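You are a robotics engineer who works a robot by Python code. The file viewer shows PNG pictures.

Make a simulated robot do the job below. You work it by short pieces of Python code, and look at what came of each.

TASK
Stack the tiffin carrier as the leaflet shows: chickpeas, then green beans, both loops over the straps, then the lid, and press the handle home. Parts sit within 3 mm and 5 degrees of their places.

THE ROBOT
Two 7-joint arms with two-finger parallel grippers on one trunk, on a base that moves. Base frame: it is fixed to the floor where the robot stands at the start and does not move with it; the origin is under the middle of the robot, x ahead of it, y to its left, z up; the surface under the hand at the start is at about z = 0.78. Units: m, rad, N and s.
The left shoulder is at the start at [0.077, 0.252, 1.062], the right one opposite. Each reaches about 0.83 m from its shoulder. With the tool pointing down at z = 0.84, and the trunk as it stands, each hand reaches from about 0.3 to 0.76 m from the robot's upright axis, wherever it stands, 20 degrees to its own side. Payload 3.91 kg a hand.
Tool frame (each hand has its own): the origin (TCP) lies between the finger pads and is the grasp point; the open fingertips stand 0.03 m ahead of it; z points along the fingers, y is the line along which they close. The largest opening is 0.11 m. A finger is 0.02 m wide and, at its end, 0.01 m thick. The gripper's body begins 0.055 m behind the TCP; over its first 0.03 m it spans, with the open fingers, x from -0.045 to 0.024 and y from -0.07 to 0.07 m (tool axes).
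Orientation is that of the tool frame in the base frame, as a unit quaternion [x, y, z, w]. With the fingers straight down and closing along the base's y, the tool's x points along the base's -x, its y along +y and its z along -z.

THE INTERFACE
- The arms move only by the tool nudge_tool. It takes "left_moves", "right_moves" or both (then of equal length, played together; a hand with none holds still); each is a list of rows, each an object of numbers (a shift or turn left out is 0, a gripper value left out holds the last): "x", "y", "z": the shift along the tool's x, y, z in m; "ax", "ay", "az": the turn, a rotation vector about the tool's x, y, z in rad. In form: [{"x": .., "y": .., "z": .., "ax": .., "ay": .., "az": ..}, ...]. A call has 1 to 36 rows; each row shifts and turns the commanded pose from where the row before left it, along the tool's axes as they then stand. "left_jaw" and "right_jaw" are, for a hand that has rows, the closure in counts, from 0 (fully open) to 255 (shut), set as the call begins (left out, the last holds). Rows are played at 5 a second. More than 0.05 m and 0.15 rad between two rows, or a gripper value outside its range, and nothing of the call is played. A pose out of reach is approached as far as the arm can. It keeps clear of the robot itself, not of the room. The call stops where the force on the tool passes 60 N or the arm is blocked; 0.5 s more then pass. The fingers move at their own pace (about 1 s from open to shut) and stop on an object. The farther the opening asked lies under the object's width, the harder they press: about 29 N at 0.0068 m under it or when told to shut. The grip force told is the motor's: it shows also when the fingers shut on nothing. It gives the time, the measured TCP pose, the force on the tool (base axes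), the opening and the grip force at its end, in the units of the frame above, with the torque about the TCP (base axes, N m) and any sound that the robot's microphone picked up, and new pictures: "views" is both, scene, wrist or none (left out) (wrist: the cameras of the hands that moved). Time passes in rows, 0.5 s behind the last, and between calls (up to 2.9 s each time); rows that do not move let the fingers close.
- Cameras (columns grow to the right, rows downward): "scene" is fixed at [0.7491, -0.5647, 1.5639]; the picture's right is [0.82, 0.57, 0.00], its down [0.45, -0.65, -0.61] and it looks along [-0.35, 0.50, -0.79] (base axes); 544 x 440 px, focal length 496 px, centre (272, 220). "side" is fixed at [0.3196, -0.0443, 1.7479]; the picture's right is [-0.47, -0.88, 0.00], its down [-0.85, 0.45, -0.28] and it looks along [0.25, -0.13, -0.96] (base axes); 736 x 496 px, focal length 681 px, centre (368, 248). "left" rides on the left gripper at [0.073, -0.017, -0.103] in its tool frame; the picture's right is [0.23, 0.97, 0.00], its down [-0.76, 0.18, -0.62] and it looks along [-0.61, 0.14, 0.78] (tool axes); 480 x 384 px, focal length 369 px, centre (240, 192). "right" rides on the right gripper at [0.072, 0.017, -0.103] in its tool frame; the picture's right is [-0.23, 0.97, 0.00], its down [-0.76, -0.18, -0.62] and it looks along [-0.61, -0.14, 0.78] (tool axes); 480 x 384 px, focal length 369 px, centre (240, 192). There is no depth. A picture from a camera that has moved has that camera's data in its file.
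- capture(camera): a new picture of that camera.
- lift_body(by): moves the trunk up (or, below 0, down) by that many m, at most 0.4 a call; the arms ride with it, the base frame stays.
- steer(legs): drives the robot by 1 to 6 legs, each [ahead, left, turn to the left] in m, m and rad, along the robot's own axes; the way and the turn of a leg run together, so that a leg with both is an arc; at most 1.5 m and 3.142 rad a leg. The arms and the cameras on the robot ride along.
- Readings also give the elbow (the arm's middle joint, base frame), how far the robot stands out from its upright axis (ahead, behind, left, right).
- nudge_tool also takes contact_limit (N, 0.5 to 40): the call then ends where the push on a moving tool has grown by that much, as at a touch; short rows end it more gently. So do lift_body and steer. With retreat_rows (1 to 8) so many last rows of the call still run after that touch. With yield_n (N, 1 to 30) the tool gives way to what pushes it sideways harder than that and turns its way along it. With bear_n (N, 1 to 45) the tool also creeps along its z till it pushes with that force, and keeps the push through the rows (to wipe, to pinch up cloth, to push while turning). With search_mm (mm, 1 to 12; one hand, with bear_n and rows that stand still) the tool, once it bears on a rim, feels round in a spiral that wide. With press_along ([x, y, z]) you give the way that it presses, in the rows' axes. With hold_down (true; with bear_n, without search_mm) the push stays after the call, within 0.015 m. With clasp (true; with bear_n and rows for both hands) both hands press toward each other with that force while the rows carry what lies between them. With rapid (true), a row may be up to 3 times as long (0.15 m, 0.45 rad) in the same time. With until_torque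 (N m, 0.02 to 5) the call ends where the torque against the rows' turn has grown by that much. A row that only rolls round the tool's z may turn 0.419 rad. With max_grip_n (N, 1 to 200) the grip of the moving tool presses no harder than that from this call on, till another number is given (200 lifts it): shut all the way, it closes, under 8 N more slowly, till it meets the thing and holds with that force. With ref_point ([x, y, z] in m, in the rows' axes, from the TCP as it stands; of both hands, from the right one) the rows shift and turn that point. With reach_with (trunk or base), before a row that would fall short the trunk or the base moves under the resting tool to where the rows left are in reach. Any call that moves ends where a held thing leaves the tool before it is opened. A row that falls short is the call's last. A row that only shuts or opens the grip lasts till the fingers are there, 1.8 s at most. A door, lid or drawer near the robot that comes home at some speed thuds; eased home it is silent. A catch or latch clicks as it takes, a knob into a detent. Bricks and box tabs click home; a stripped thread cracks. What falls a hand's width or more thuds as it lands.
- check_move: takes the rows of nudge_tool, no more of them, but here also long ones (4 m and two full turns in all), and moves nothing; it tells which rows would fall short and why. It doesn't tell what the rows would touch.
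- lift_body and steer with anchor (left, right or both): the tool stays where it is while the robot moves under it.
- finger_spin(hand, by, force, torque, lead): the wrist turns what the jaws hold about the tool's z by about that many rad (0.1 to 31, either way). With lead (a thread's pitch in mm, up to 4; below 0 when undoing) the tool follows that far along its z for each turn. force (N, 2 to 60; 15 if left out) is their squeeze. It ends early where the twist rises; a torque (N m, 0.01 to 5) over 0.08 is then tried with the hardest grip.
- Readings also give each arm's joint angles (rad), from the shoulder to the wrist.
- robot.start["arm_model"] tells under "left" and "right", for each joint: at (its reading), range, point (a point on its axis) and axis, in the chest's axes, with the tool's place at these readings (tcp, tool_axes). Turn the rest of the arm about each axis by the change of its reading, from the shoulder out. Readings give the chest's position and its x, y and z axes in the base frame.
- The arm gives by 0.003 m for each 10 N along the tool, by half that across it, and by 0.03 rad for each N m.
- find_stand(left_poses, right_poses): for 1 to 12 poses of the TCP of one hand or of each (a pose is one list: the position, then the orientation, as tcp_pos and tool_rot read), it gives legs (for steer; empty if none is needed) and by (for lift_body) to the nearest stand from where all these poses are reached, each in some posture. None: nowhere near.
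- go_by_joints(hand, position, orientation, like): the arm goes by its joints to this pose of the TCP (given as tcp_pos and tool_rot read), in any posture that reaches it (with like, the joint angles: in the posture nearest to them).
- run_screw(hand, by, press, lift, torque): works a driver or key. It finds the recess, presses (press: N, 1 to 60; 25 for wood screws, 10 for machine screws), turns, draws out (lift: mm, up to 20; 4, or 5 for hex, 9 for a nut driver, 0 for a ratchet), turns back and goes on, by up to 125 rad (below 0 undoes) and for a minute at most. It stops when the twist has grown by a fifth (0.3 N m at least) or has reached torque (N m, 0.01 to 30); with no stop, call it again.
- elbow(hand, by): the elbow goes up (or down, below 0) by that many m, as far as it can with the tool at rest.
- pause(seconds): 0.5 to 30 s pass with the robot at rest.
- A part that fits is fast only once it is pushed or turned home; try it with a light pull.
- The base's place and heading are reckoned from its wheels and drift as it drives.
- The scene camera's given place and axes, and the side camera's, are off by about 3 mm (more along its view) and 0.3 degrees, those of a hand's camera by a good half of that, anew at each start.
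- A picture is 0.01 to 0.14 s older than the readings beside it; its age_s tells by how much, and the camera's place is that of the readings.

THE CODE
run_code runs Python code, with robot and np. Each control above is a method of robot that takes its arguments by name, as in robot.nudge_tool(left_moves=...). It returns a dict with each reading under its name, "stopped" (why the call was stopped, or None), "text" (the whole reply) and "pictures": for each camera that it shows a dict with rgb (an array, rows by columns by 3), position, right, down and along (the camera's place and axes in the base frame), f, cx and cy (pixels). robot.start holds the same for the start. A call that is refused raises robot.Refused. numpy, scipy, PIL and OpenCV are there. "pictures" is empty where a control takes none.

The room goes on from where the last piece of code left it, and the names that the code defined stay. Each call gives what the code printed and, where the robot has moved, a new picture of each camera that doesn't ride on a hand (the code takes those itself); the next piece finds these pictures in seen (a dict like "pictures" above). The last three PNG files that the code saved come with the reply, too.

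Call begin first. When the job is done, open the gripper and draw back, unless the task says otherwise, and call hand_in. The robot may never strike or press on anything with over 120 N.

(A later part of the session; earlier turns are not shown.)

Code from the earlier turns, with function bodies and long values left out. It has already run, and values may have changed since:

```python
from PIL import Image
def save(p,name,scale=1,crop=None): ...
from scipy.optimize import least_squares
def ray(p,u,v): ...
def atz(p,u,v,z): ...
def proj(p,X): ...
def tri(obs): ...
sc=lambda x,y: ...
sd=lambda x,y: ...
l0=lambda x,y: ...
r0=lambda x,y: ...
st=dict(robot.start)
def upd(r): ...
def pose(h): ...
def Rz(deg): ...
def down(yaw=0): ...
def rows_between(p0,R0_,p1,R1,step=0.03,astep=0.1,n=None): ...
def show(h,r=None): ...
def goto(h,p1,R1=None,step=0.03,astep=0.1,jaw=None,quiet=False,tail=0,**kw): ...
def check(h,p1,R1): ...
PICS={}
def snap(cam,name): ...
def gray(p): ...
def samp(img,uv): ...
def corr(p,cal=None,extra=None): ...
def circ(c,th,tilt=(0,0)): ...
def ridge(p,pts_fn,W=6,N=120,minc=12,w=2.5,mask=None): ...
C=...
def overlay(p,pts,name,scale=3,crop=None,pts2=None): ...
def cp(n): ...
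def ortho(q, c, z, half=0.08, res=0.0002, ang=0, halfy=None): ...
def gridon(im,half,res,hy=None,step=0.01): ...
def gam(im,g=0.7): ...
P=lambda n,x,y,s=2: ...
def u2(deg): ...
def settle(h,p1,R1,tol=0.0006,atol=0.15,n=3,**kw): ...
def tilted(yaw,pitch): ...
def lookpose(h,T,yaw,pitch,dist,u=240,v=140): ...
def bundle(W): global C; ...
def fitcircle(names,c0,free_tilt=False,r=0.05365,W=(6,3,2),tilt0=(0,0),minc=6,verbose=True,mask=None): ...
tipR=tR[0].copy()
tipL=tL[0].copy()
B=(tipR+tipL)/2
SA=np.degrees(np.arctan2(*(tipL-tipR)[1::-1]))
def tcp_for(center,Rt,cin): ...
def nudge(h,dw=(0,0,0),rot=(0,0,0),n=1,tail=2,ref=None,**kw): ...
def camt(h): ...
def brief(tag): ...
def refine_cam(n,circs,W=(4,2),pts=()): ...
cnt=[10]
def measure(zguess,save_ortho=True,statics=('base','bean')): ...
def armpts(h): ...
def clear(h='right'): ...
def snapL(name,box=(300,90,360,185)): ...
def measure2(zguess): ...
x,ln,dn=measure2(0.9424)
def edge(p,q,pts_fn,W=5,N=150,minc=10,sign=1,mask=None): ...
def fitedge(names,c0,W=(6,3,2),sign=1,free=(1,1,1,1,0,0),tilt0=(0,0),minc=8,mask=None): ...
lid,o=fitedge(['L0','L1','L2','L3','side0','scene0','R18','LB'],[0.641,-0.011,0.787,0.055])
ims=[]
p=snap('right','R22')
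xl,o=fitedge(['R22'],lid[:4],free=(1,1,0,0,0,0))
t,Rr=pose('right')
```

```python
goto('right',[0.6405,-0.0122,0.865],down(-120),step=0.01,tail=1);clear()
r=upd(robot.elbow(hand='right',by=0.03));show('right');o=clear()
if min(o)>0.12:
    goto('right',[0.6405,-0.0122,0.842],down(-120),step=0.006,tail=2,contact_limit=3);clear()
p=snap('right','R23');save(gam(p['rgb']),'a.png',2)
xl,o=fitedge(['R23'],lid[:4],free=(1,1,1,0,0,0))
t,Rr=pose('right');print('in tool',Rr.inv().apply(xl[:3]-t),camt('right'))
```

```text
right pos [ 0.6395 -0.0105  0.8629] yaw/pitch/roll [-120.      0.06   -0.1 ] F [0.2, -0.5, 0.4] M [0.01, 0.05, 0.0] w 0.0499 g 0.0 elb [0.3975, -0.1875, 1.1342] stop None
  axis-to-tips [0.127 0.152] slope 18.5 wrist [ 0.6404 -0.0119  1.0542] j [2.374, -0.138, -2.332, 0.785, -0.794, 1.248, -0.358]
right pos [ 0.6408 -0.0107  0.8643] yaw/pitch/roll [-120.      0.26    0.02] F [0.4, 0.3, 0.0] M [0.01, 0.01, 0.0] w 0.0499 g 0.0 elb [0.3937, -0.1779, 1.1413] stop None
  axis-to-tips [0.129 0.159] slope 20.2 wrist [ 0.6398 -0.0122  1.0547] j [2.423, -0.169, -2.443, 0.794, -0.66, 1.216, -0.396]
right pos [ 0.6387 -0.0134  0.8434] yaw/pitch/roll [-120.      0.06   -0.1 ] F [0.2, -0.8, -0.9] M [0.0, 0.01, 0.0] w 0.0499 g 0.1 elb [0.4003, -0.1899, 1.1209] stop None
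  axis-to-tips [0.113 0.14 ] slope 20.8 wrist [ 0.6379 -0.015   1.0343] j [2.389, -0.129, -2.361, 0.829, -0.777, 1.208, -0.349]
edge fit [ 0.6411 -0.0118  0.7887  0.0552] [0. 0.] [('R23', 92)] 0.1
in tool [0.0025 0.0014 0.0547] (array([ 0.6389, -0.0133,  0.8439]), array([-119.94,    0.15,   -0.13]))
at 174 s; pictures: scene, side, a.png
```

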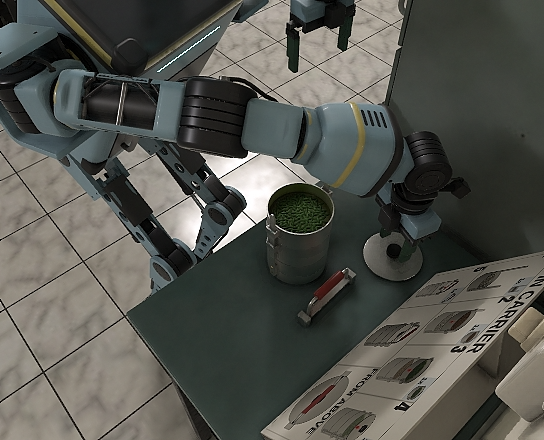

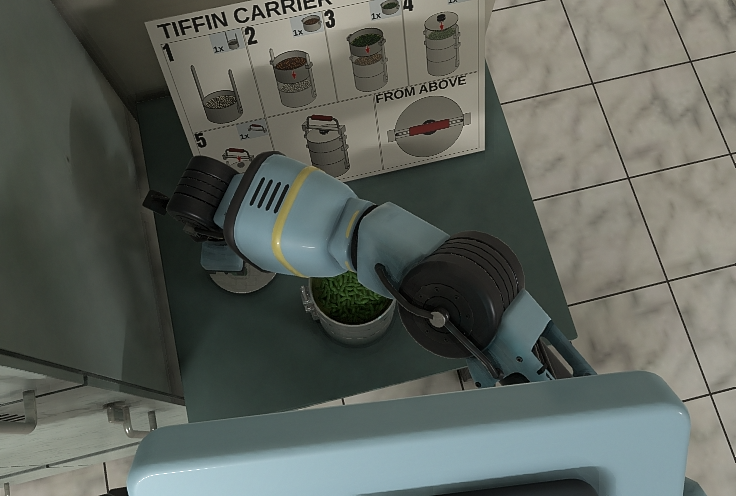

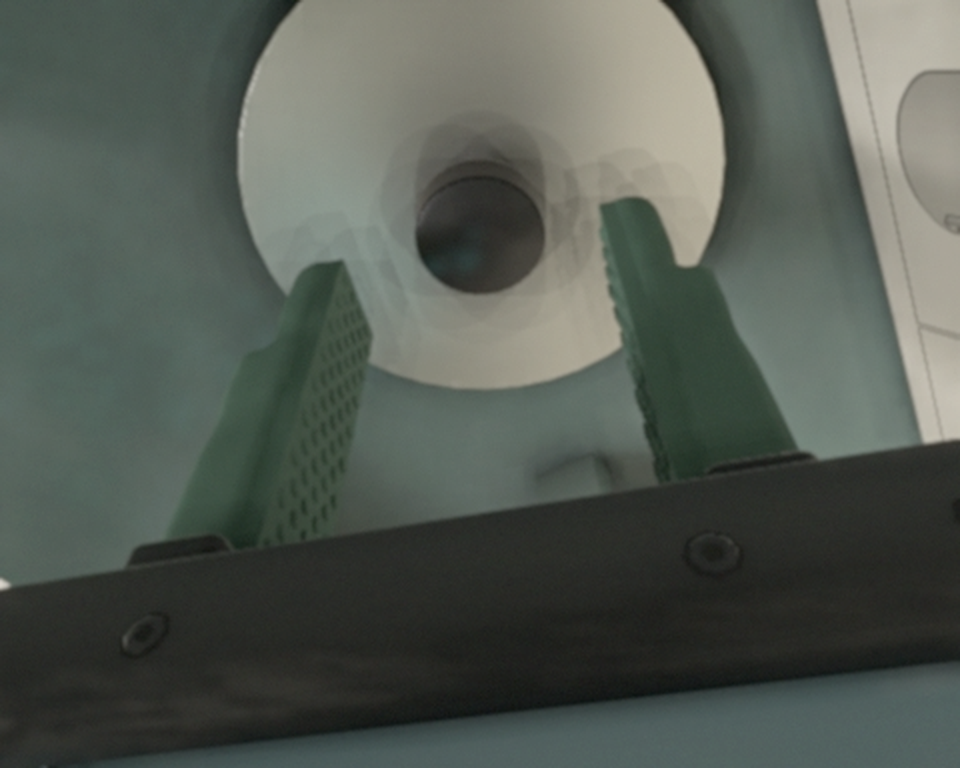

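```python
d=Rr.apply([0.0022,0.0012,0.0207])
nudge('right',d,n=6,contact_limit=3);show('right');clear()
p=snap('right','R24');save(gam(p['rgb']),'a.png',2)
xl,o=fitedge(['R24'],lid[:4],free=(1,1,1,0,0,0))
t,Rr=pose('right');print('in tool',Rr.inv().apply(xl[:3]-t),camt('right'))
```

```text
right pos [ 0.6388 -0.013   0.823 ] yaw/pitch/roll [-120.      0.06   -0.1 ] F [-0.9, -0.8, 1.0] M [-0.03, -0.02, 0.0] w 0.0499 g 0.1 elb [0.4065, -0.1991, 1.0948] stop None
  axis-to-tips [0.092 0.107] slope 17.8 wrist [ 0.6391 -0.0128  1.0111] j [2.285, -0.086, -2.166, 0.805, -1.016, 1.258, -0.293]
edge fit [ 0.6401 -0.0114  0.7872  0.0552] [0. 0.] [('R24', 98)] 0.11
in tool [0.002  0.0003 0.0358] (array([ 0.6395, -0.0122,  0.8204]), array([-119.94,    0.14,   -0.24]))
at 176 s; pictures: scene, side, a.png
```

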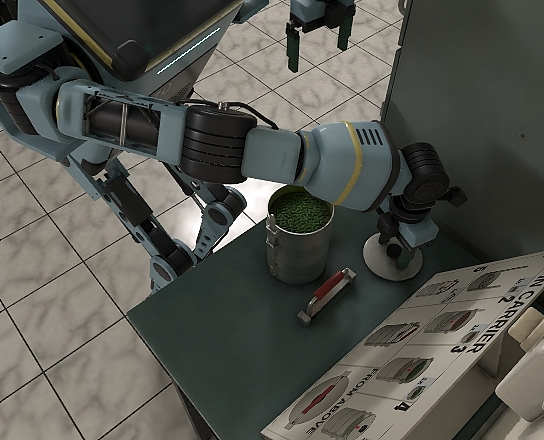

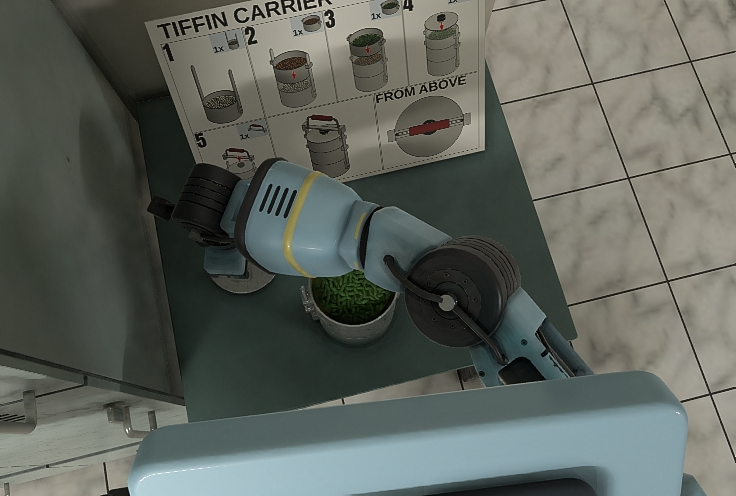

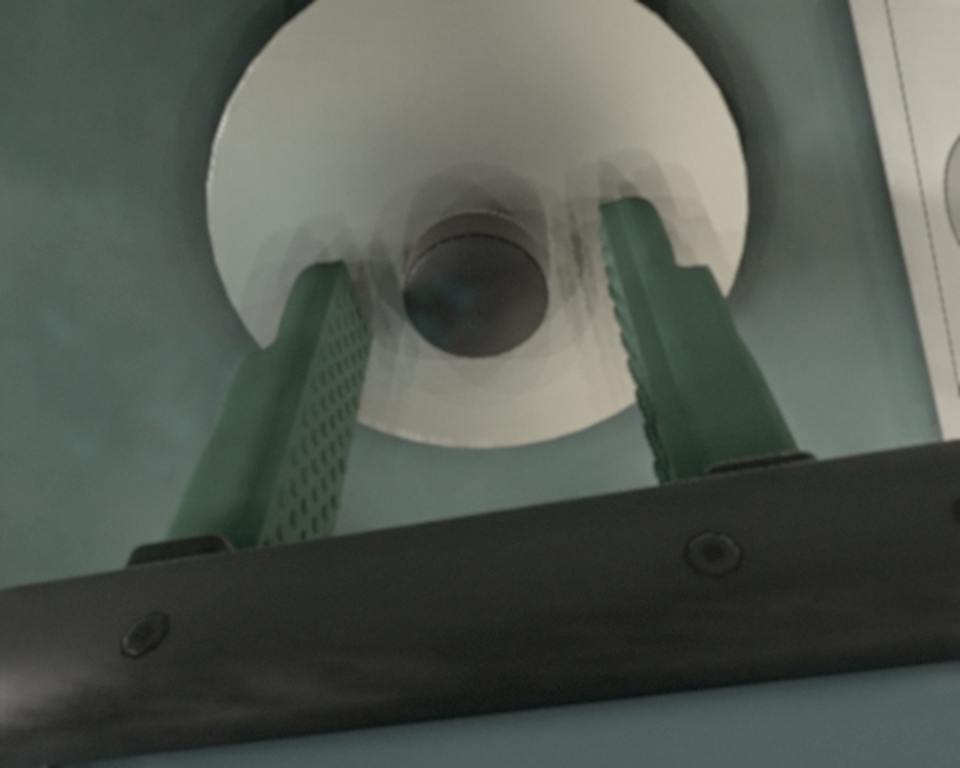

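```python
upd(robot.nudge_tool(right_moves=[{'x':0}]*3,right_jaw=178));show('right')
upd(robot.nudge_tool(right_moves=[{'x':0}]*6,right_jaw=215));show('right')
nudge('right',(0,0,0.025),n=5,tail=3);show('right');clear()
p=snap('right','R25');save(gam(p['rgb']),'a.png',2)
xl,o=fitedge(['R25'],[lid[0],lid[1],0.8135,lid[3]],free=(1,1,1,0,1,1))
tc=camt('right')[0];t,Rr=pose('right');lin=Rr.inv().apply(xl[:3]-tc);print('in tool',lin)
if 0.02<st['right_gripper_width']<0.032:
    goto('right',[t[0],t[1],1.04],down(-120),step=0.02)
    Rt=down(-103)
    goto('right',tcp_for([B[0],B[1],1.003],Rt,lin),Rt,step=0.015,tail=2)
    p=snap('right','R26');save(gam(p['rgb']),'b.png',2)
```

```text
right pos [ 0.6389 -0.013   0.8229] yaw/pitch/roll [-120.      0.06   -0.1 ] F [-0.1, 0.7, 0.3] M [0.03, -0.01, 0.02] w 0.0329 g 0.0 elb [0.4065, -0.1991, 1.0948] stop None
right pos [ 0.6389 -0.013   0.8229] yaw/pitch/roll [-120.      0.06   -0.1 ] F [-0.1, -0.6, -0.7] M [-0.01, -0.04, -0.05] w 0.0268 g 28.0 elb [0.4065, -0.1991, 1.0948] stop None
right pos [ 0.6409 -0.0119  0.8471] yaw/pitch/roll [-120.      0.06   -0.1 ] F [0.3, -0.6, -0.3] M [0.02, -0.01, 0.0] w 0.0268 g 28.0 elb [0.4062, -0.1986, 1.1031] stop None
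  axis-to-tips [0.109 0.123] slope 15.5 wrist [ 0.6406 -0.0126  1.0362] j [2.323, -0.082, -2.147, 0.805, -1.005, 1.299, -0.297]
edge fit [ 0.6404 -0.0106  0.8133  0.0552] [-0.01 -0.11] [('R25', 96)] 0.12
in tool [0.001  0.0001 0.0331]
right pos [ 0.6433 -0.0109  1.0408] yaw/pitch/roll [-120.      0.06   -0.1 ] F [0.5, -0.3, -0.3] M [0.01, -0.01, 0.0] w 0.0268 g 27.9 elb [0.388, -0.1634, 1.146] stop None
right pos [ 0.4947 -0.1237  1.034 ] yaw/pitch/roll [-102.91   -0.27   -0.21] F [0.3, 0.5, -0.8] M [0.01, -0.01, 0.01] w 0.0268 g 28.1 elb [0.3651, -0.3934, 1.1543] stop None
at 187 s; pictures: scene, side, a.png, b.png
```

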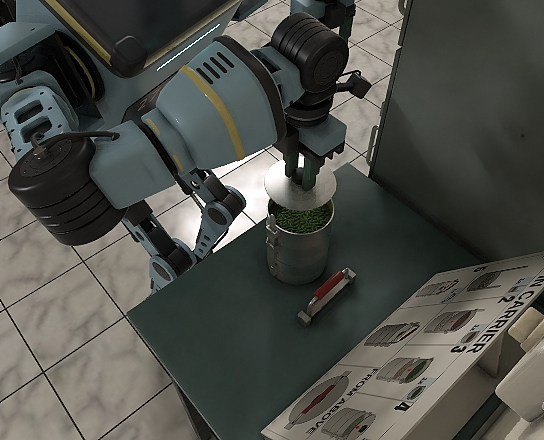

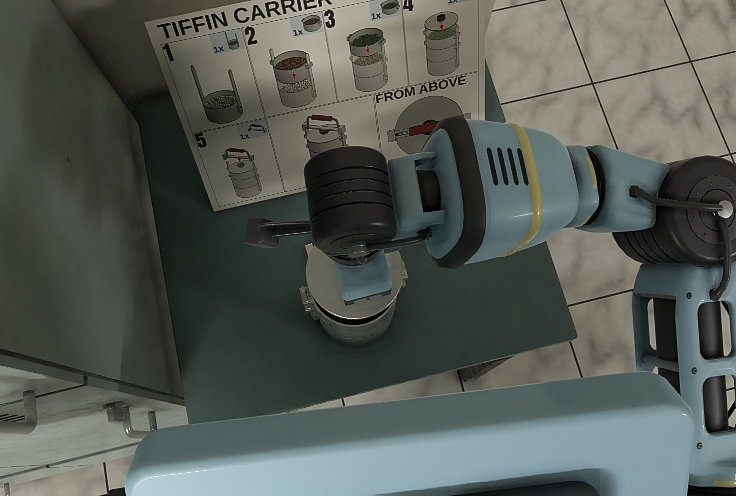

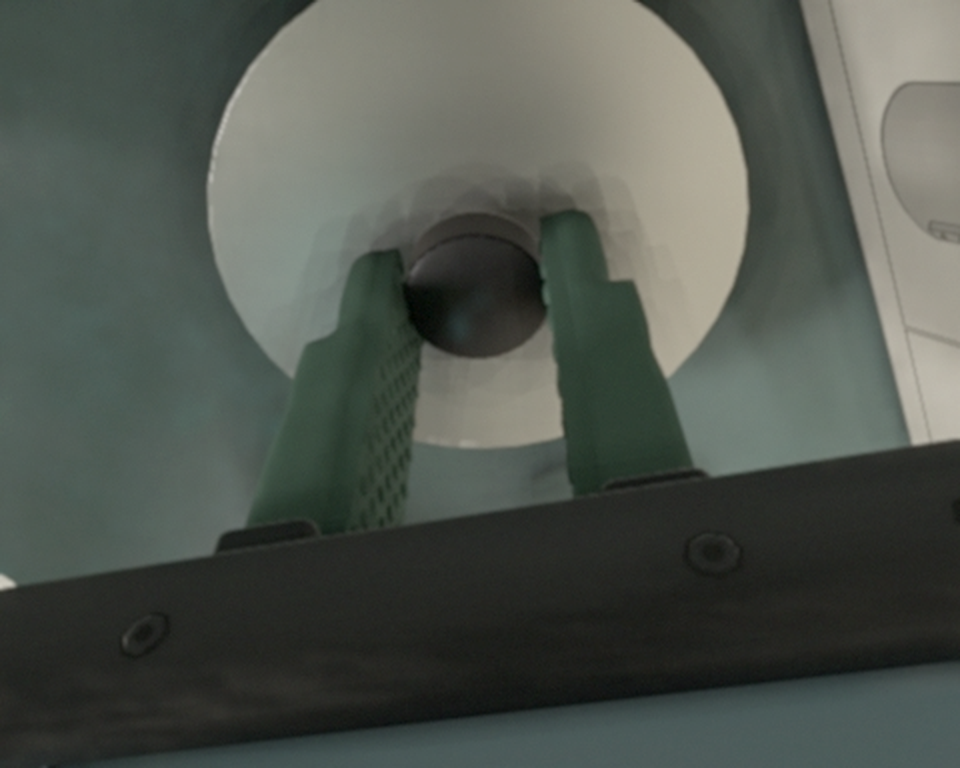

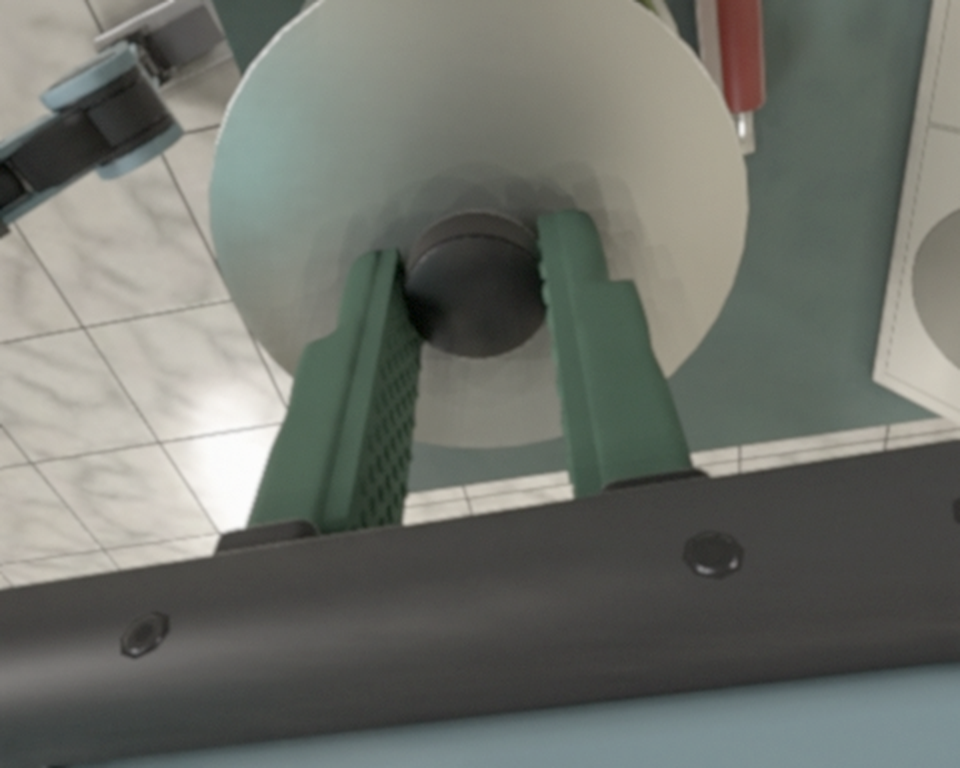

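```python
goto('left',[0.38,0.04,1.04],tilted(-35,10),step=0.025)
goto('left',[0.375,-0.01,1.06],tilted(-37,16),step=0.02,tail=4)
p=snap('left','LC');refine_cam('LC',[C['bean2']]);REF='LC'
overlay(dict(rgb=gam(p['rgb'])),proj(cp('LC'),np.vstack([tipL,tipR,circ(C['bean2'],np.linspace(0,6.28,40))])),'a.png',3,(40,0,440,260))
snap('side','DC');snap('scene','SC')
xl,o=fitedge(['LC','DC','SC'],[B[0],B[1]-0.002,1.001,0.0552],free=(1,1,1,0,0,0),sign=0)
print('   along %.1f across %.1f'%(1e3*(xl[:3]-B)@u2(SA),1e3*(xl[:3]-B)@u2(SA+90)),camt('right'))
ims=[overlay(dict(rgb=gam(PICS[n]['rgb'])),oo[:,1:3],None,5,cr,proj(cp(n),circ(xl,np.linspace(0,6.28,30)))) for (n,oo),cr in zip(o[1:],[(280,220,420,360),(230,130,370,270)])]
Image.fromarray(np.hstack(ims)).save('b.png')
```

```text
left pos [0.3817 0.0377 1.0408] yaw/pitch/roll [-35.07 -10.16   0.2 ] F [-0.4, 0.5, -0.1] M [0.03, 0.02, 0.01] w 0.11 g 0.1 elb [0.3811, 0.3569, 1.1493] stop None
left pos [ 0.3761 -0.0093  1.059 ] yaw/pitch/roll [-36.89 -15.97   0.11] F [-0.4, 0.7, 0.2] M [-0.05, 0.0, 0.03] w 0.11 g 0.0 elb [0.3865, 0.3148, 1.1656] stop None
LC extra [-0.0006  0.0012  0.0015 -0.0002 -0.0005 -0.0001] [123] 0.14
edge fit [ 0.4942 -0.1233  1.0011  0.0552] [0. 0.] [('LC', 59), ('DC', 98), ('SC', 130)] 0.36
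   along -2.4 across 1.1 (array([ 0.493 , -0.1239,  1.0348]), array([-103.01,   -0.36,   -0.31]))
at 191 s; pictures: scene, side, a.png, b.png
```

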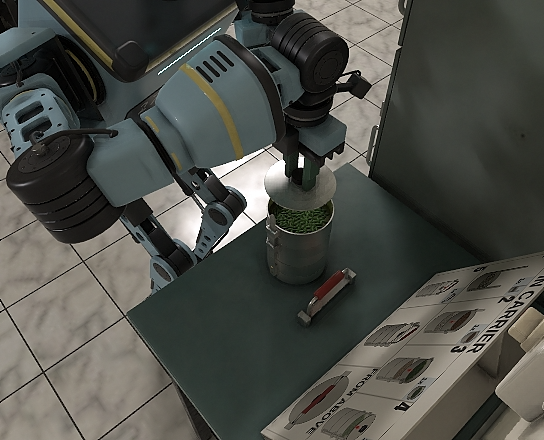

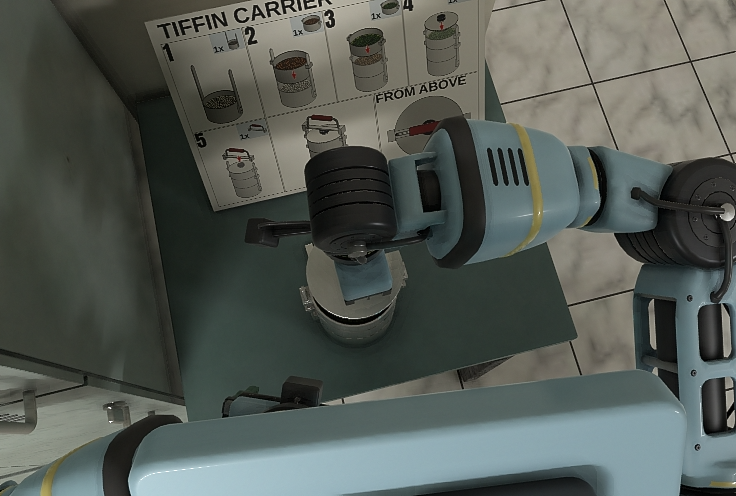

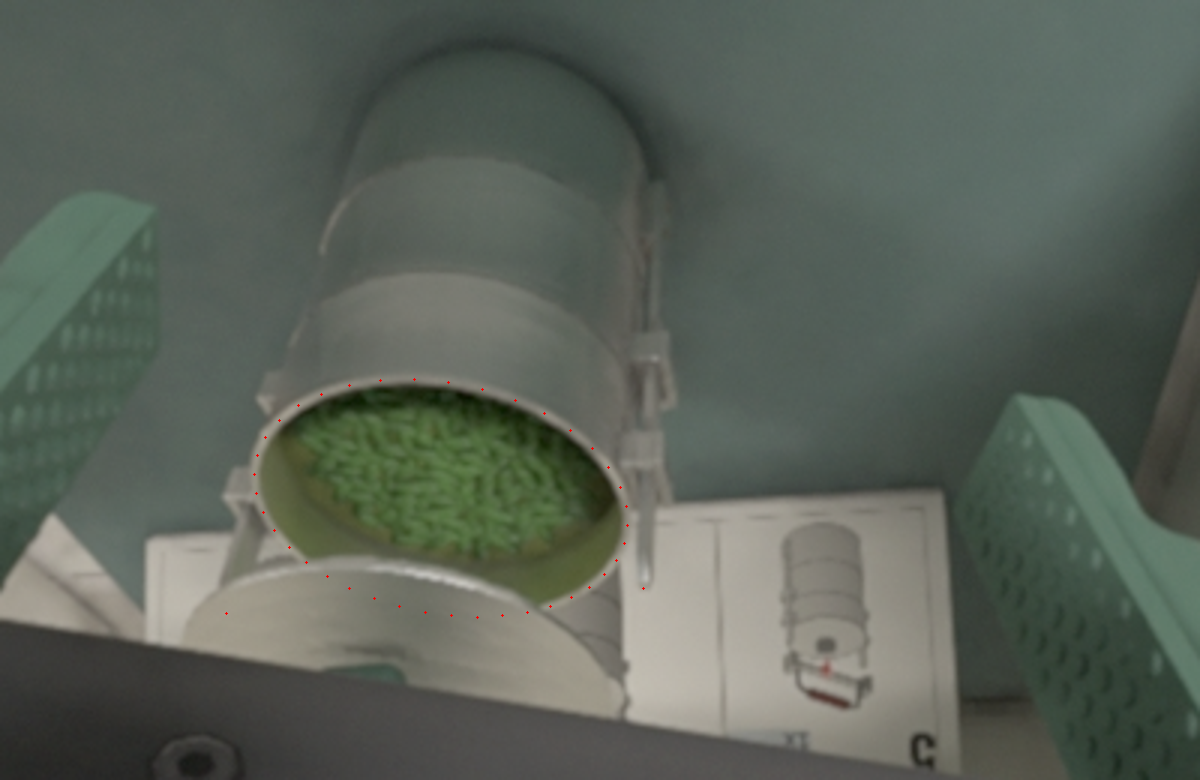

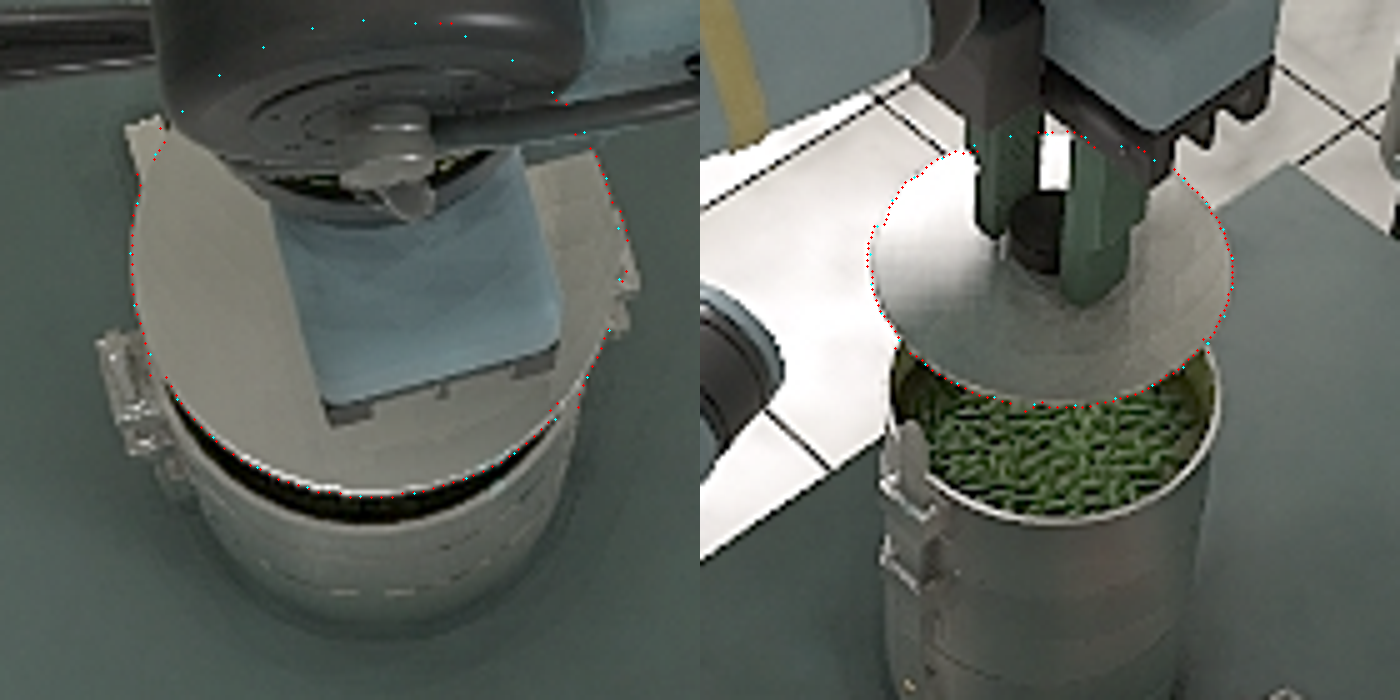

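```python
CT=C['bean2'][:3].copy()
def measure_lid(zg):
    cnt[0]+=1;k=cnt[0]+100;ln,dn,sn='L%d'%k,'D%d'%k,'S%d'%k
    snapL(ln,box=(262,160,320,225));snap('side',dn);snap('scene',sn)
    tc=camt('right')[0];t,Rr=pose('right');kin=(tc+t)/2+Rr.apply(lin)
    xl,o=fitedge([ln,dn,sn],[*kin,0.0552],W=(2.5,1.5),free=(1,1,1,0,0,0),sign=0)
    print('   vis along %.1f across %.1f z %.4f | kin along %.1f across %.1f z %.4f'%(1e3*(xl[:3]-CT)@u2(SA),1e3*(xl[:3]-CT)@u2(SA+90),xl[2],1e3*(kin-CT)@u2(SA),1e3*(kin-CT)@u2(SA+90),kin[2]))
    return (xl[:3]+kin)/2,ln,dn,sn
e=xl[:3]-CT;e[2]=0
nudge('right',-e+[0,0,-0.012],rot=(0.25,0.3,0),ref=lin,n=4,contact_limit=2.5);show('right')
x,ln,dn,sn=measure_lid(0)
for zt in(0.975,0.963,0.957):
    e=x-CT;e[2]=0
    nudge('right',-0.6*e+[0,0,zt-x[2]],n=4,contact_limit=2.5);show('right')
    x,ln,dn,sn=measure_lid(0)
    if st['stopped']:break
save(gam(PICS[ln]['rgb']),'a.png',4,(40,60,300,260))
save(gam(PICS[sn]['rgb']),'b.png',7,(240,160,360,290))
```

```text
right pos [ 0.4951 -0.1217  1.0231] yaw/pitch/roll [-103.07    0.02   -0.57] F [0.2, -0.1, -0.1] M [0.04, 0.03, 0.01] w 0.0268 g 28.3 elb [0.3662, -0.395, 1.1517] stop None
edge fit [ 0.4951 -0.1214  0.9899  0.0552] [0. 0.] [('L154', 62), ('D154', 100), ('S154', 134)] 0.3
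   vis along -0.1 across 1.2 z 0.9899 | kin along 0.3 across 1.0 z 0.9896
right pos [ 0.4967 -0.1228  1.0089] yaw/pitch/roll [-103.07    0.2    -0.43] F [0.3, 0.5, -0.8] M [0.02, 0.05, 0.03] w 0.0268 g 27.9 elb [0.3649, -0.3961, 1.1413] stop None
edge fit [ 0.496  -0.1221  0.9755  0.0552] [0. 0.] [('L155', 89), ('D155', 104), ('S155', 128)] 0.31
   vis along -0.6 across 0.2 z 0.9755 | kin along -0.3 across 0.5 z 0.9753
right pos [ 0.4965 -0.1226  0.9958] yaw/pitch/roll [-103.07    0.02   -0.57] F [-0.2, 0.4, -0.9] M [0.0, 0.01, -0.01] w 0.0268 g 28.3 elb [0.3695, -0.397, 1.1382] stop None
edge fit [ 0.4968 -0.1217  0.9638  0.0552] [0. 0.] [('L156', 126), ('D156', 108), ('S156', 130)] 0.33
   vis along -0.0 across -0.5 z 0.9638 | kin along -0.0 across -0.7 z 0.9635
right pos [ 0.4966 -0.1227  0.9897] yaw/pitch/roll [-103.07    0.2    -0.43] F [0.7, 0.4, -0.5] M [-0.01, 0.01, 0.04] w 0.0268 g 28.6 elb [0.3648, -0.397, 1.1318] stop None
edge fit [ 0.497  -0.1215  0.9562  0.0552] [0. 0.] [('L157', 127), ('D157', 107), ('S157', 128)] 0.32
   vis along 0.3 across -0.7 z 0.9562 | kin along -0.1 across -0.5 z 0.9561
at 196 s; pictures: scene, side, a.png, b.png
```

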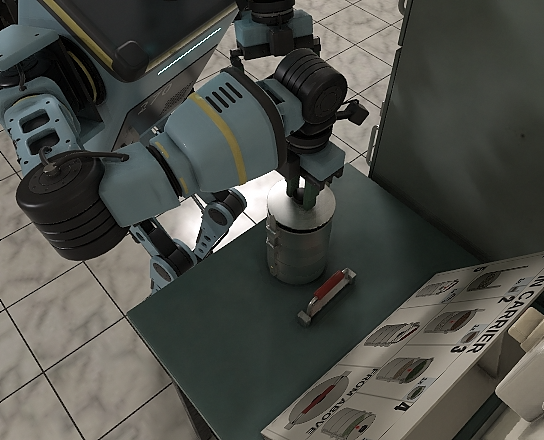

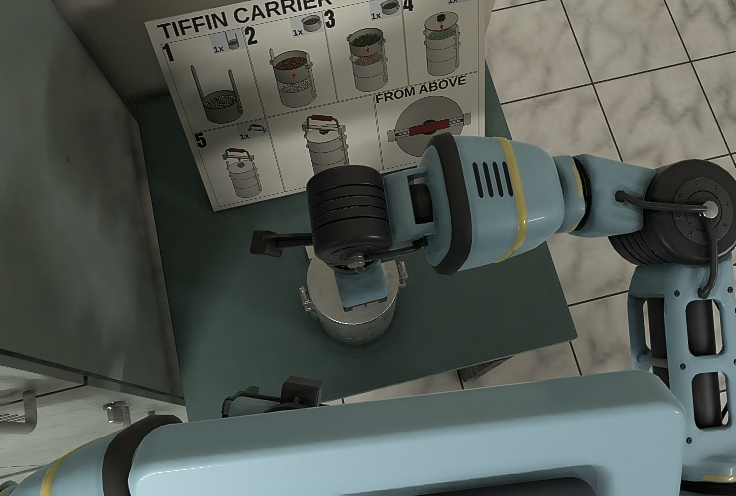

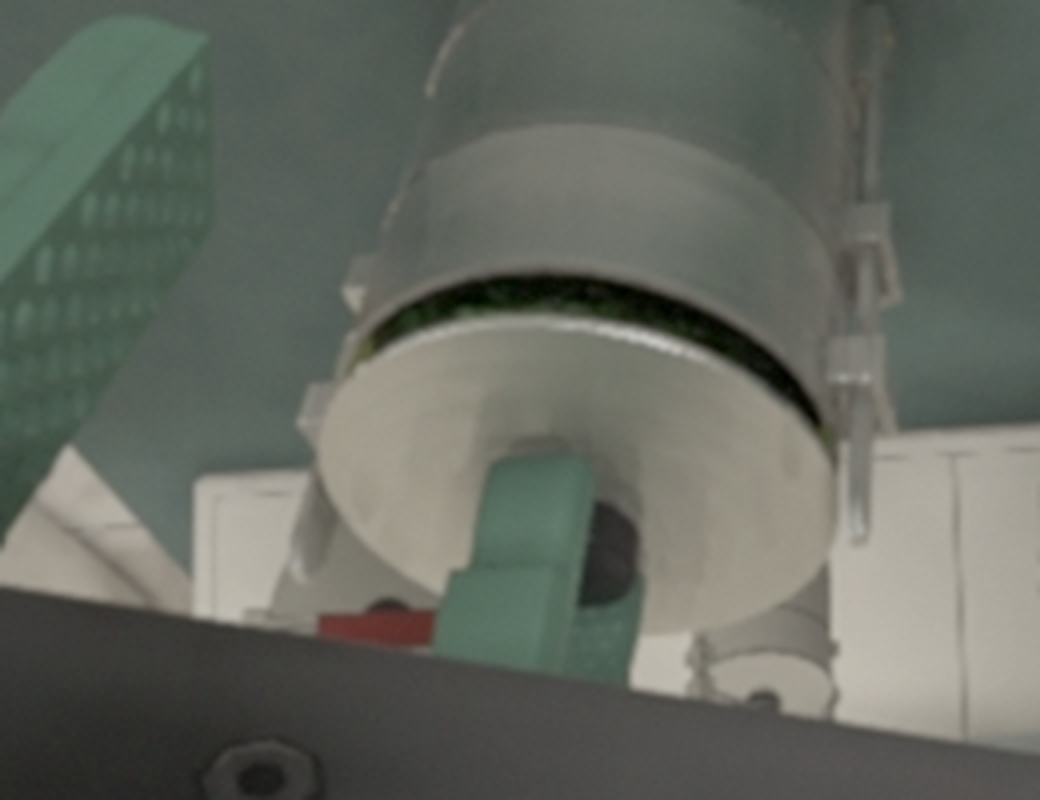

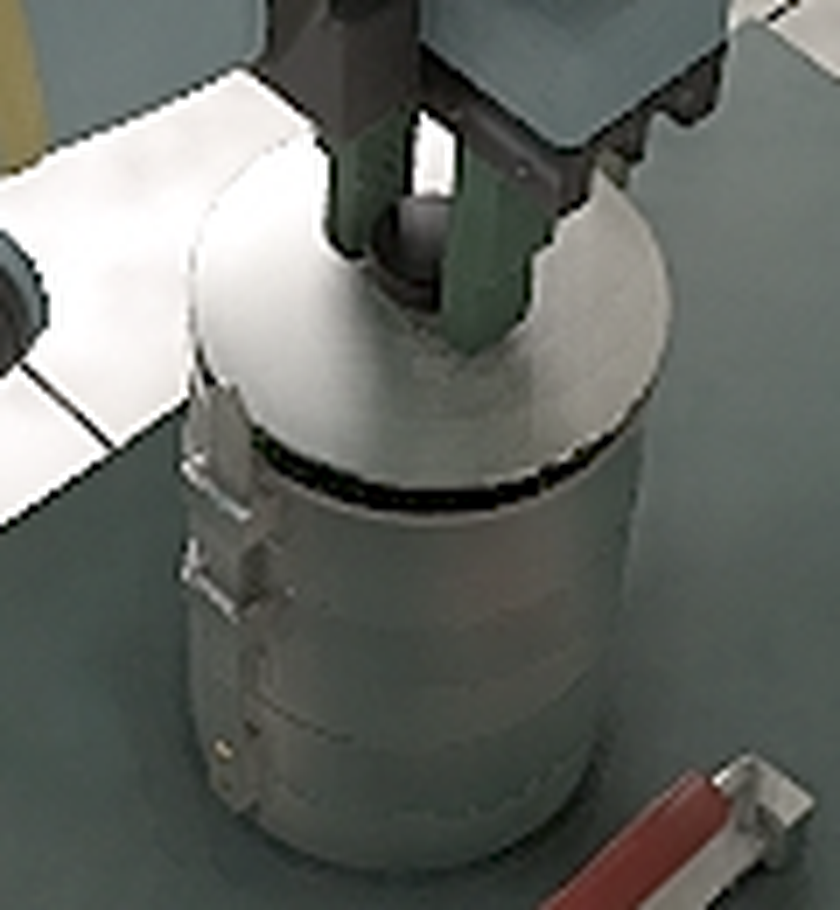

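```python
for i in range(10):
    e=x-CT;e[2]=0
    r=nudge('right',-0.4*e+[0,0,-0.002],n=2,tail=4,contact_limit=7);show('right')
    if 'sound' in r['text'] or 'click' in r['text']:print(r['text'])
    x,ln,dn,sn=measure_lid(0)
    if st['stopped'] or st['right_force'][2]>4:break
save(gam(PICS[ln]['rgb']),'a.png',4,(40,60,300,260))
save(gam(PICS[sn]['rgb']),'b.png',7,(240,160,360,290))
```

```text
right pos [ 0.4967 -0.1227  0.9875] yaw/pitch/roll [-103.08    0.18   -0.59] F [-0.4, -0.1, -2.0] M [0.01, -0.01, -0.05] w 0.0268 g 28.2 elb [0.369, -0.3968, 1.1352] stop None
edge fit [ 0.4959 -0.1216  0.9543  0.0552] [0. 0.] [('L158', 129), ('D158', 106), ('S158', 129)] 0.34
   vis along -0.2 across 0.4 z 0.9543 | kin along 0.6 across 0.1 z 0.9540
right pos [ 0.4965 -0.1236  0.9847] yaw/pitch/roll [-103.08    0.18   -0.59] F [-0.8, -0.1, -1.0] M [-0.02, -0.02, 0.01] w 0.0268 g 28.7 elb [0.3679, -0.3998, 1.1322] stop None
edge fit [ 0.496  -0.1215  0.9521  0.0552] [0. 0.] [('L159', 126), ('D159', 106), ('S159', 127)] 0.33
   vis along -0.0 across 0.3 z 0.9521 | kin along 0.3 across 0.2 z 0.9513
right pos [ 0.4965 -0.1237  0.9825] yaw/pitch/roll [-103.08    0.18   -0.59] F [0.3, 0.6, -1.7] M [-0.01, 0.0, 0.02] w 0.0268 g 28.7 elb [0.368, -0.4018, 1.1308] stop None
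edge fit [ 0.4961 -0.1214  0.9504  0.0552] [0. 0.] [('L160', 122), ('D160', 106), ('S160', 123)] 0.31
   vis along 0.0 across 0.3 z 0.9504 | kin along 0.1 across 0.0 z 0.9496
right pos [ 0.4968 -0.1222  0.981 ] yaw/pitch/roll [-103.07    0.2    -0.43] F [0.3, -0.7, -1.1] M [0.0, 0.01, 0.01] w 0.0268 g 28.1 elb [0.3698, -0.4002, 1.1293] stop None
edge fit [ 0.4963 -0.1217  0.9485  0.0552] [0. 0.] [('L161', 121), ('D161', 106), ('S161', 125)] 0.32
   vis along -0.1 across -0.0 z 0.9485 | kin along 0.3 across -0.3 z 0.9478
right pos [ 0.497  -0.1222  0.9794] yaw/pitch/roll [-103.08    0.18   -0.59] F [0.4, -1.0, -0.2] M [0.02, -0.01, -0.03] w 0.0268 g 28.3 elb [0.3698, -0.4002, 1.1293] stop None
edge fit [ 0.4961 -0.1213  0.9474  0.0552] [0. 0.] [('L162', 119), ('D162', 106), ('S162', 128)] 0.29
   vis along 0.2 across 0.3 z 0.9474 | kin along 0.2 across 0.3 z 0.9464
right pos [ 0.4958 -0.1232  0.9781] yaw/pitch/roll [-103.08    0.18   -0.59] F [-0.3, -0.2, -1.1] M [-0.02, -0.02, 0.0] w 0.0268 g 28.4 elb [0.3676, -0.4013, 1.1255] stop None
edge fit [ 0.4961 -0.1215  0.9453  0.0552] [0. 0.] [('L163', 119), ('D163', 107), ('S163', 128)] 0.26
   vis along 0.0 across 0.2 z 0.9453 | kin along -0.1 across 0.6 z 0.9442
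right pos [ 0.4968 -0.1237  0.9756] yaw/pitch/roll [-103.07    0.12   -0.34] F [-0.5, 0.4, 1.3] M [0.04, -0.11, 0.02] w 0.0268 g 28.2 elb [0.3677, -0.4017, 1.1273] stop None
edge fit [ 0.4968 -0.1221  0.9439  0.0552] [0. 0.] [('L164', 121), ('D164', 110), ('S164', 128)] 0.29
   vis along -0.4 across -0.6 z 0.9439 | kin along -0.5 across -1.3 z 0.9426
right pos [ 0.4961 -0.1231  0.9758] yaw/pitch/roll [-103.07    0.21   -0.27] F [1.2, 0.6, 5.0] M [-0.04, -0.16, -0.01] w 0.0268 g 28.6 elb [0.3677, -0.4017, 1.1273] stop None
edge fit [ 0.4961 -0.1217  0.9438  0.0552] [0. 0.] [('L165', 120), ('D165', 107), ('S165', 124)] 0.28
   vis along -0.2 across 0.2 z 0.9438 | kin along 0.1 across 0.2 z 0.9422
at 207 s; pictures: scene, side, a.png, b.png
```

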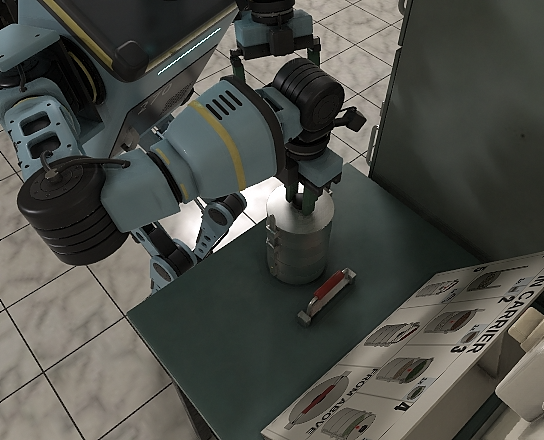

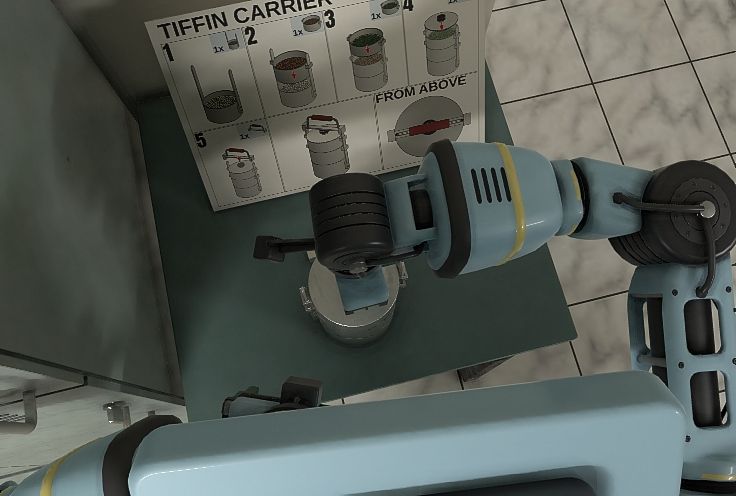

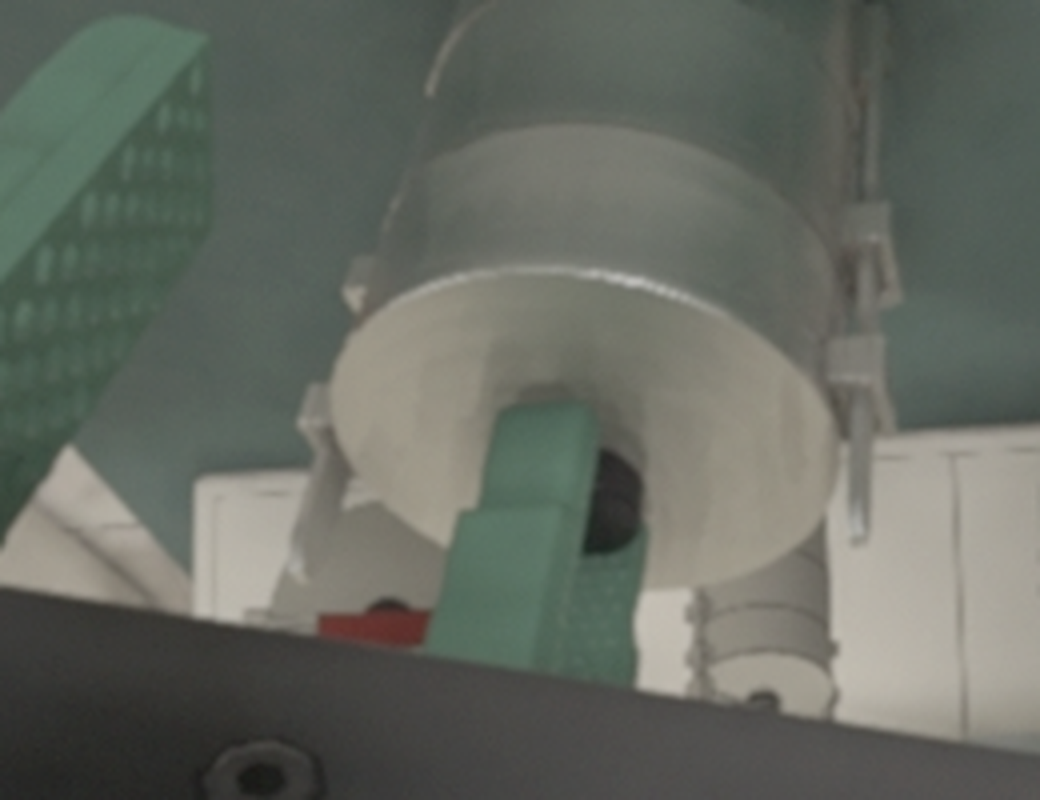

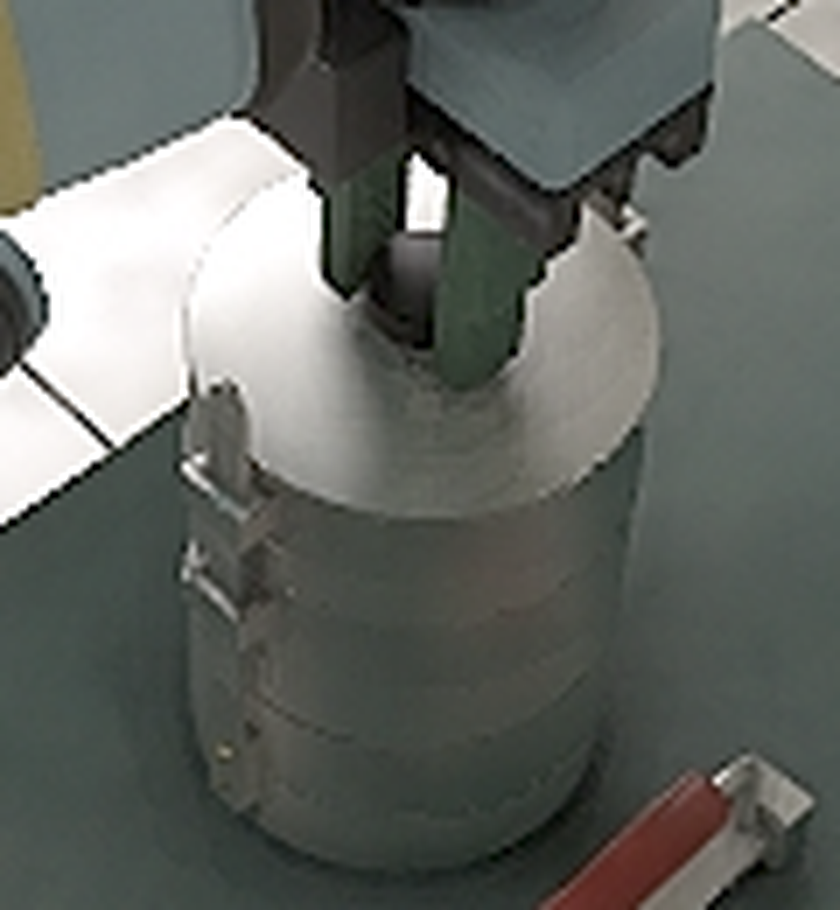

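```python
nudge('right',(0,0,-0.002),n=2,tail=4,contact_limit=12);show('right')
x,ln,dn,sn=measure_lid(0)
nudge('right',(0,0,0.003),n=1,tail=3);show('right')
upd(robot.nudge_tool(right_moves=[{'x':0}]*5,right_jaw=150));show('right')
nudge('right',(0,0,0.03),n=5,contact_limit=4)
nudge('right',(0,0,0.035),n=3);show('right')
goto('right',[0.60,-0.13,1.04],down(-103),step=0.025)
goto('right',[0.60,-0.13,0.95],down(-103),step=0.02,tail=3);clear()
p=snap('right','H1');save(gam(p['rgb']),'a.png',2.5)
snapL('LD',box=(262,160,320,225));snap('side','DD');snap('scene','SD')
xl,o=fitedge(['LD','DD','SD'],[*CT[:2],0.944,0.0552],W=(2.5,1.5),free=(1,1,1,0,1,1),sign=0)
```

```text
right pos [ 0.4962 -0.123   0.9758] yaw/pitch/roll [-103.07    0.21   -0.27] F [-1.9, -3.1, 9.8] M [-0.06, -0.09, 0.01] w 0.0268 g 27.7 elb [0.3672, -0.4004, 1.1283] stop None
edge fit [ 0.4963 -0.1216  0.9439  0.0552] [0. 0.] [('L166', 123), ('D166', 107), ('S166', 125)] 0.32
   vis along -0.1 across 0.0 z 0.9439 | kin along 0.2 across 0.1 z 0.9422
right pos [ 0.4965 -0.122   0.9751] yaw/pitch/roll [-103.07    0.12   -0.34] F [0.2, -0.1, 4.1] M [-0.04, -0.1, -0.05] w 0.0268 g 28.2 elb [0.3707, -0.3983, 1.1276] stop None
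right pos [ 0.4964 -0.122   0.9751] yaw/pitch/roll [-103.07    0.12   -0.34] F [-0.6, 0.1, 0.2] M [-0.01, 0.02, 0.02] w 0.0457 g 0.0 elb [0.3707, -0.3983, 1.1276] stop None
right pos [ 0.4953 -0.1192  1.0407] yaw/pitch/roll [-103.07    0.12   -0.34] F [-0.6, 0.7, -0.3] M [-0.01, 0.02, 0.01] w 0.0457 g 0.1 elb [0.3679, -0.3903, 1.1552] stop None
right pos [ 0.6003 -0.1315  1.0396] yaw/pitch/roll [-102.5    -0.29   -0.38] F [-0.1, 0.7, 0.4] M [-0.02, -0.01, 0.01] w 0.0457 g 0.0 elb [0.3877, -0.3369, 1.1496] stop None
right pos [ 0.6008 -0.1292  0.9481] yaw/pitch/roll [-103.07    0.11    0.23] F [1.0, -0.7, -1.1] M [0.02, -0.06, -0.01] w 0.0457 g 0.1 elb [0.3938, -0.3536, 1.1078] stop None
  axis-to-tips [0.199 0.168] slope -5.1 wrist [ 0.6008 -0.1294  1.1385] j [2.302, 0.405, -1.581, 1.321, -1.442, 1.658, -0.422]
edge fit [ 0.4965 -0.1209  0.9436  0.0552] [ 0.01 -0.31] [('LD', 121), ('DD', 139), ('SD', 62)] 0.26
at 217 s; pictures: scene, side, a.png
```

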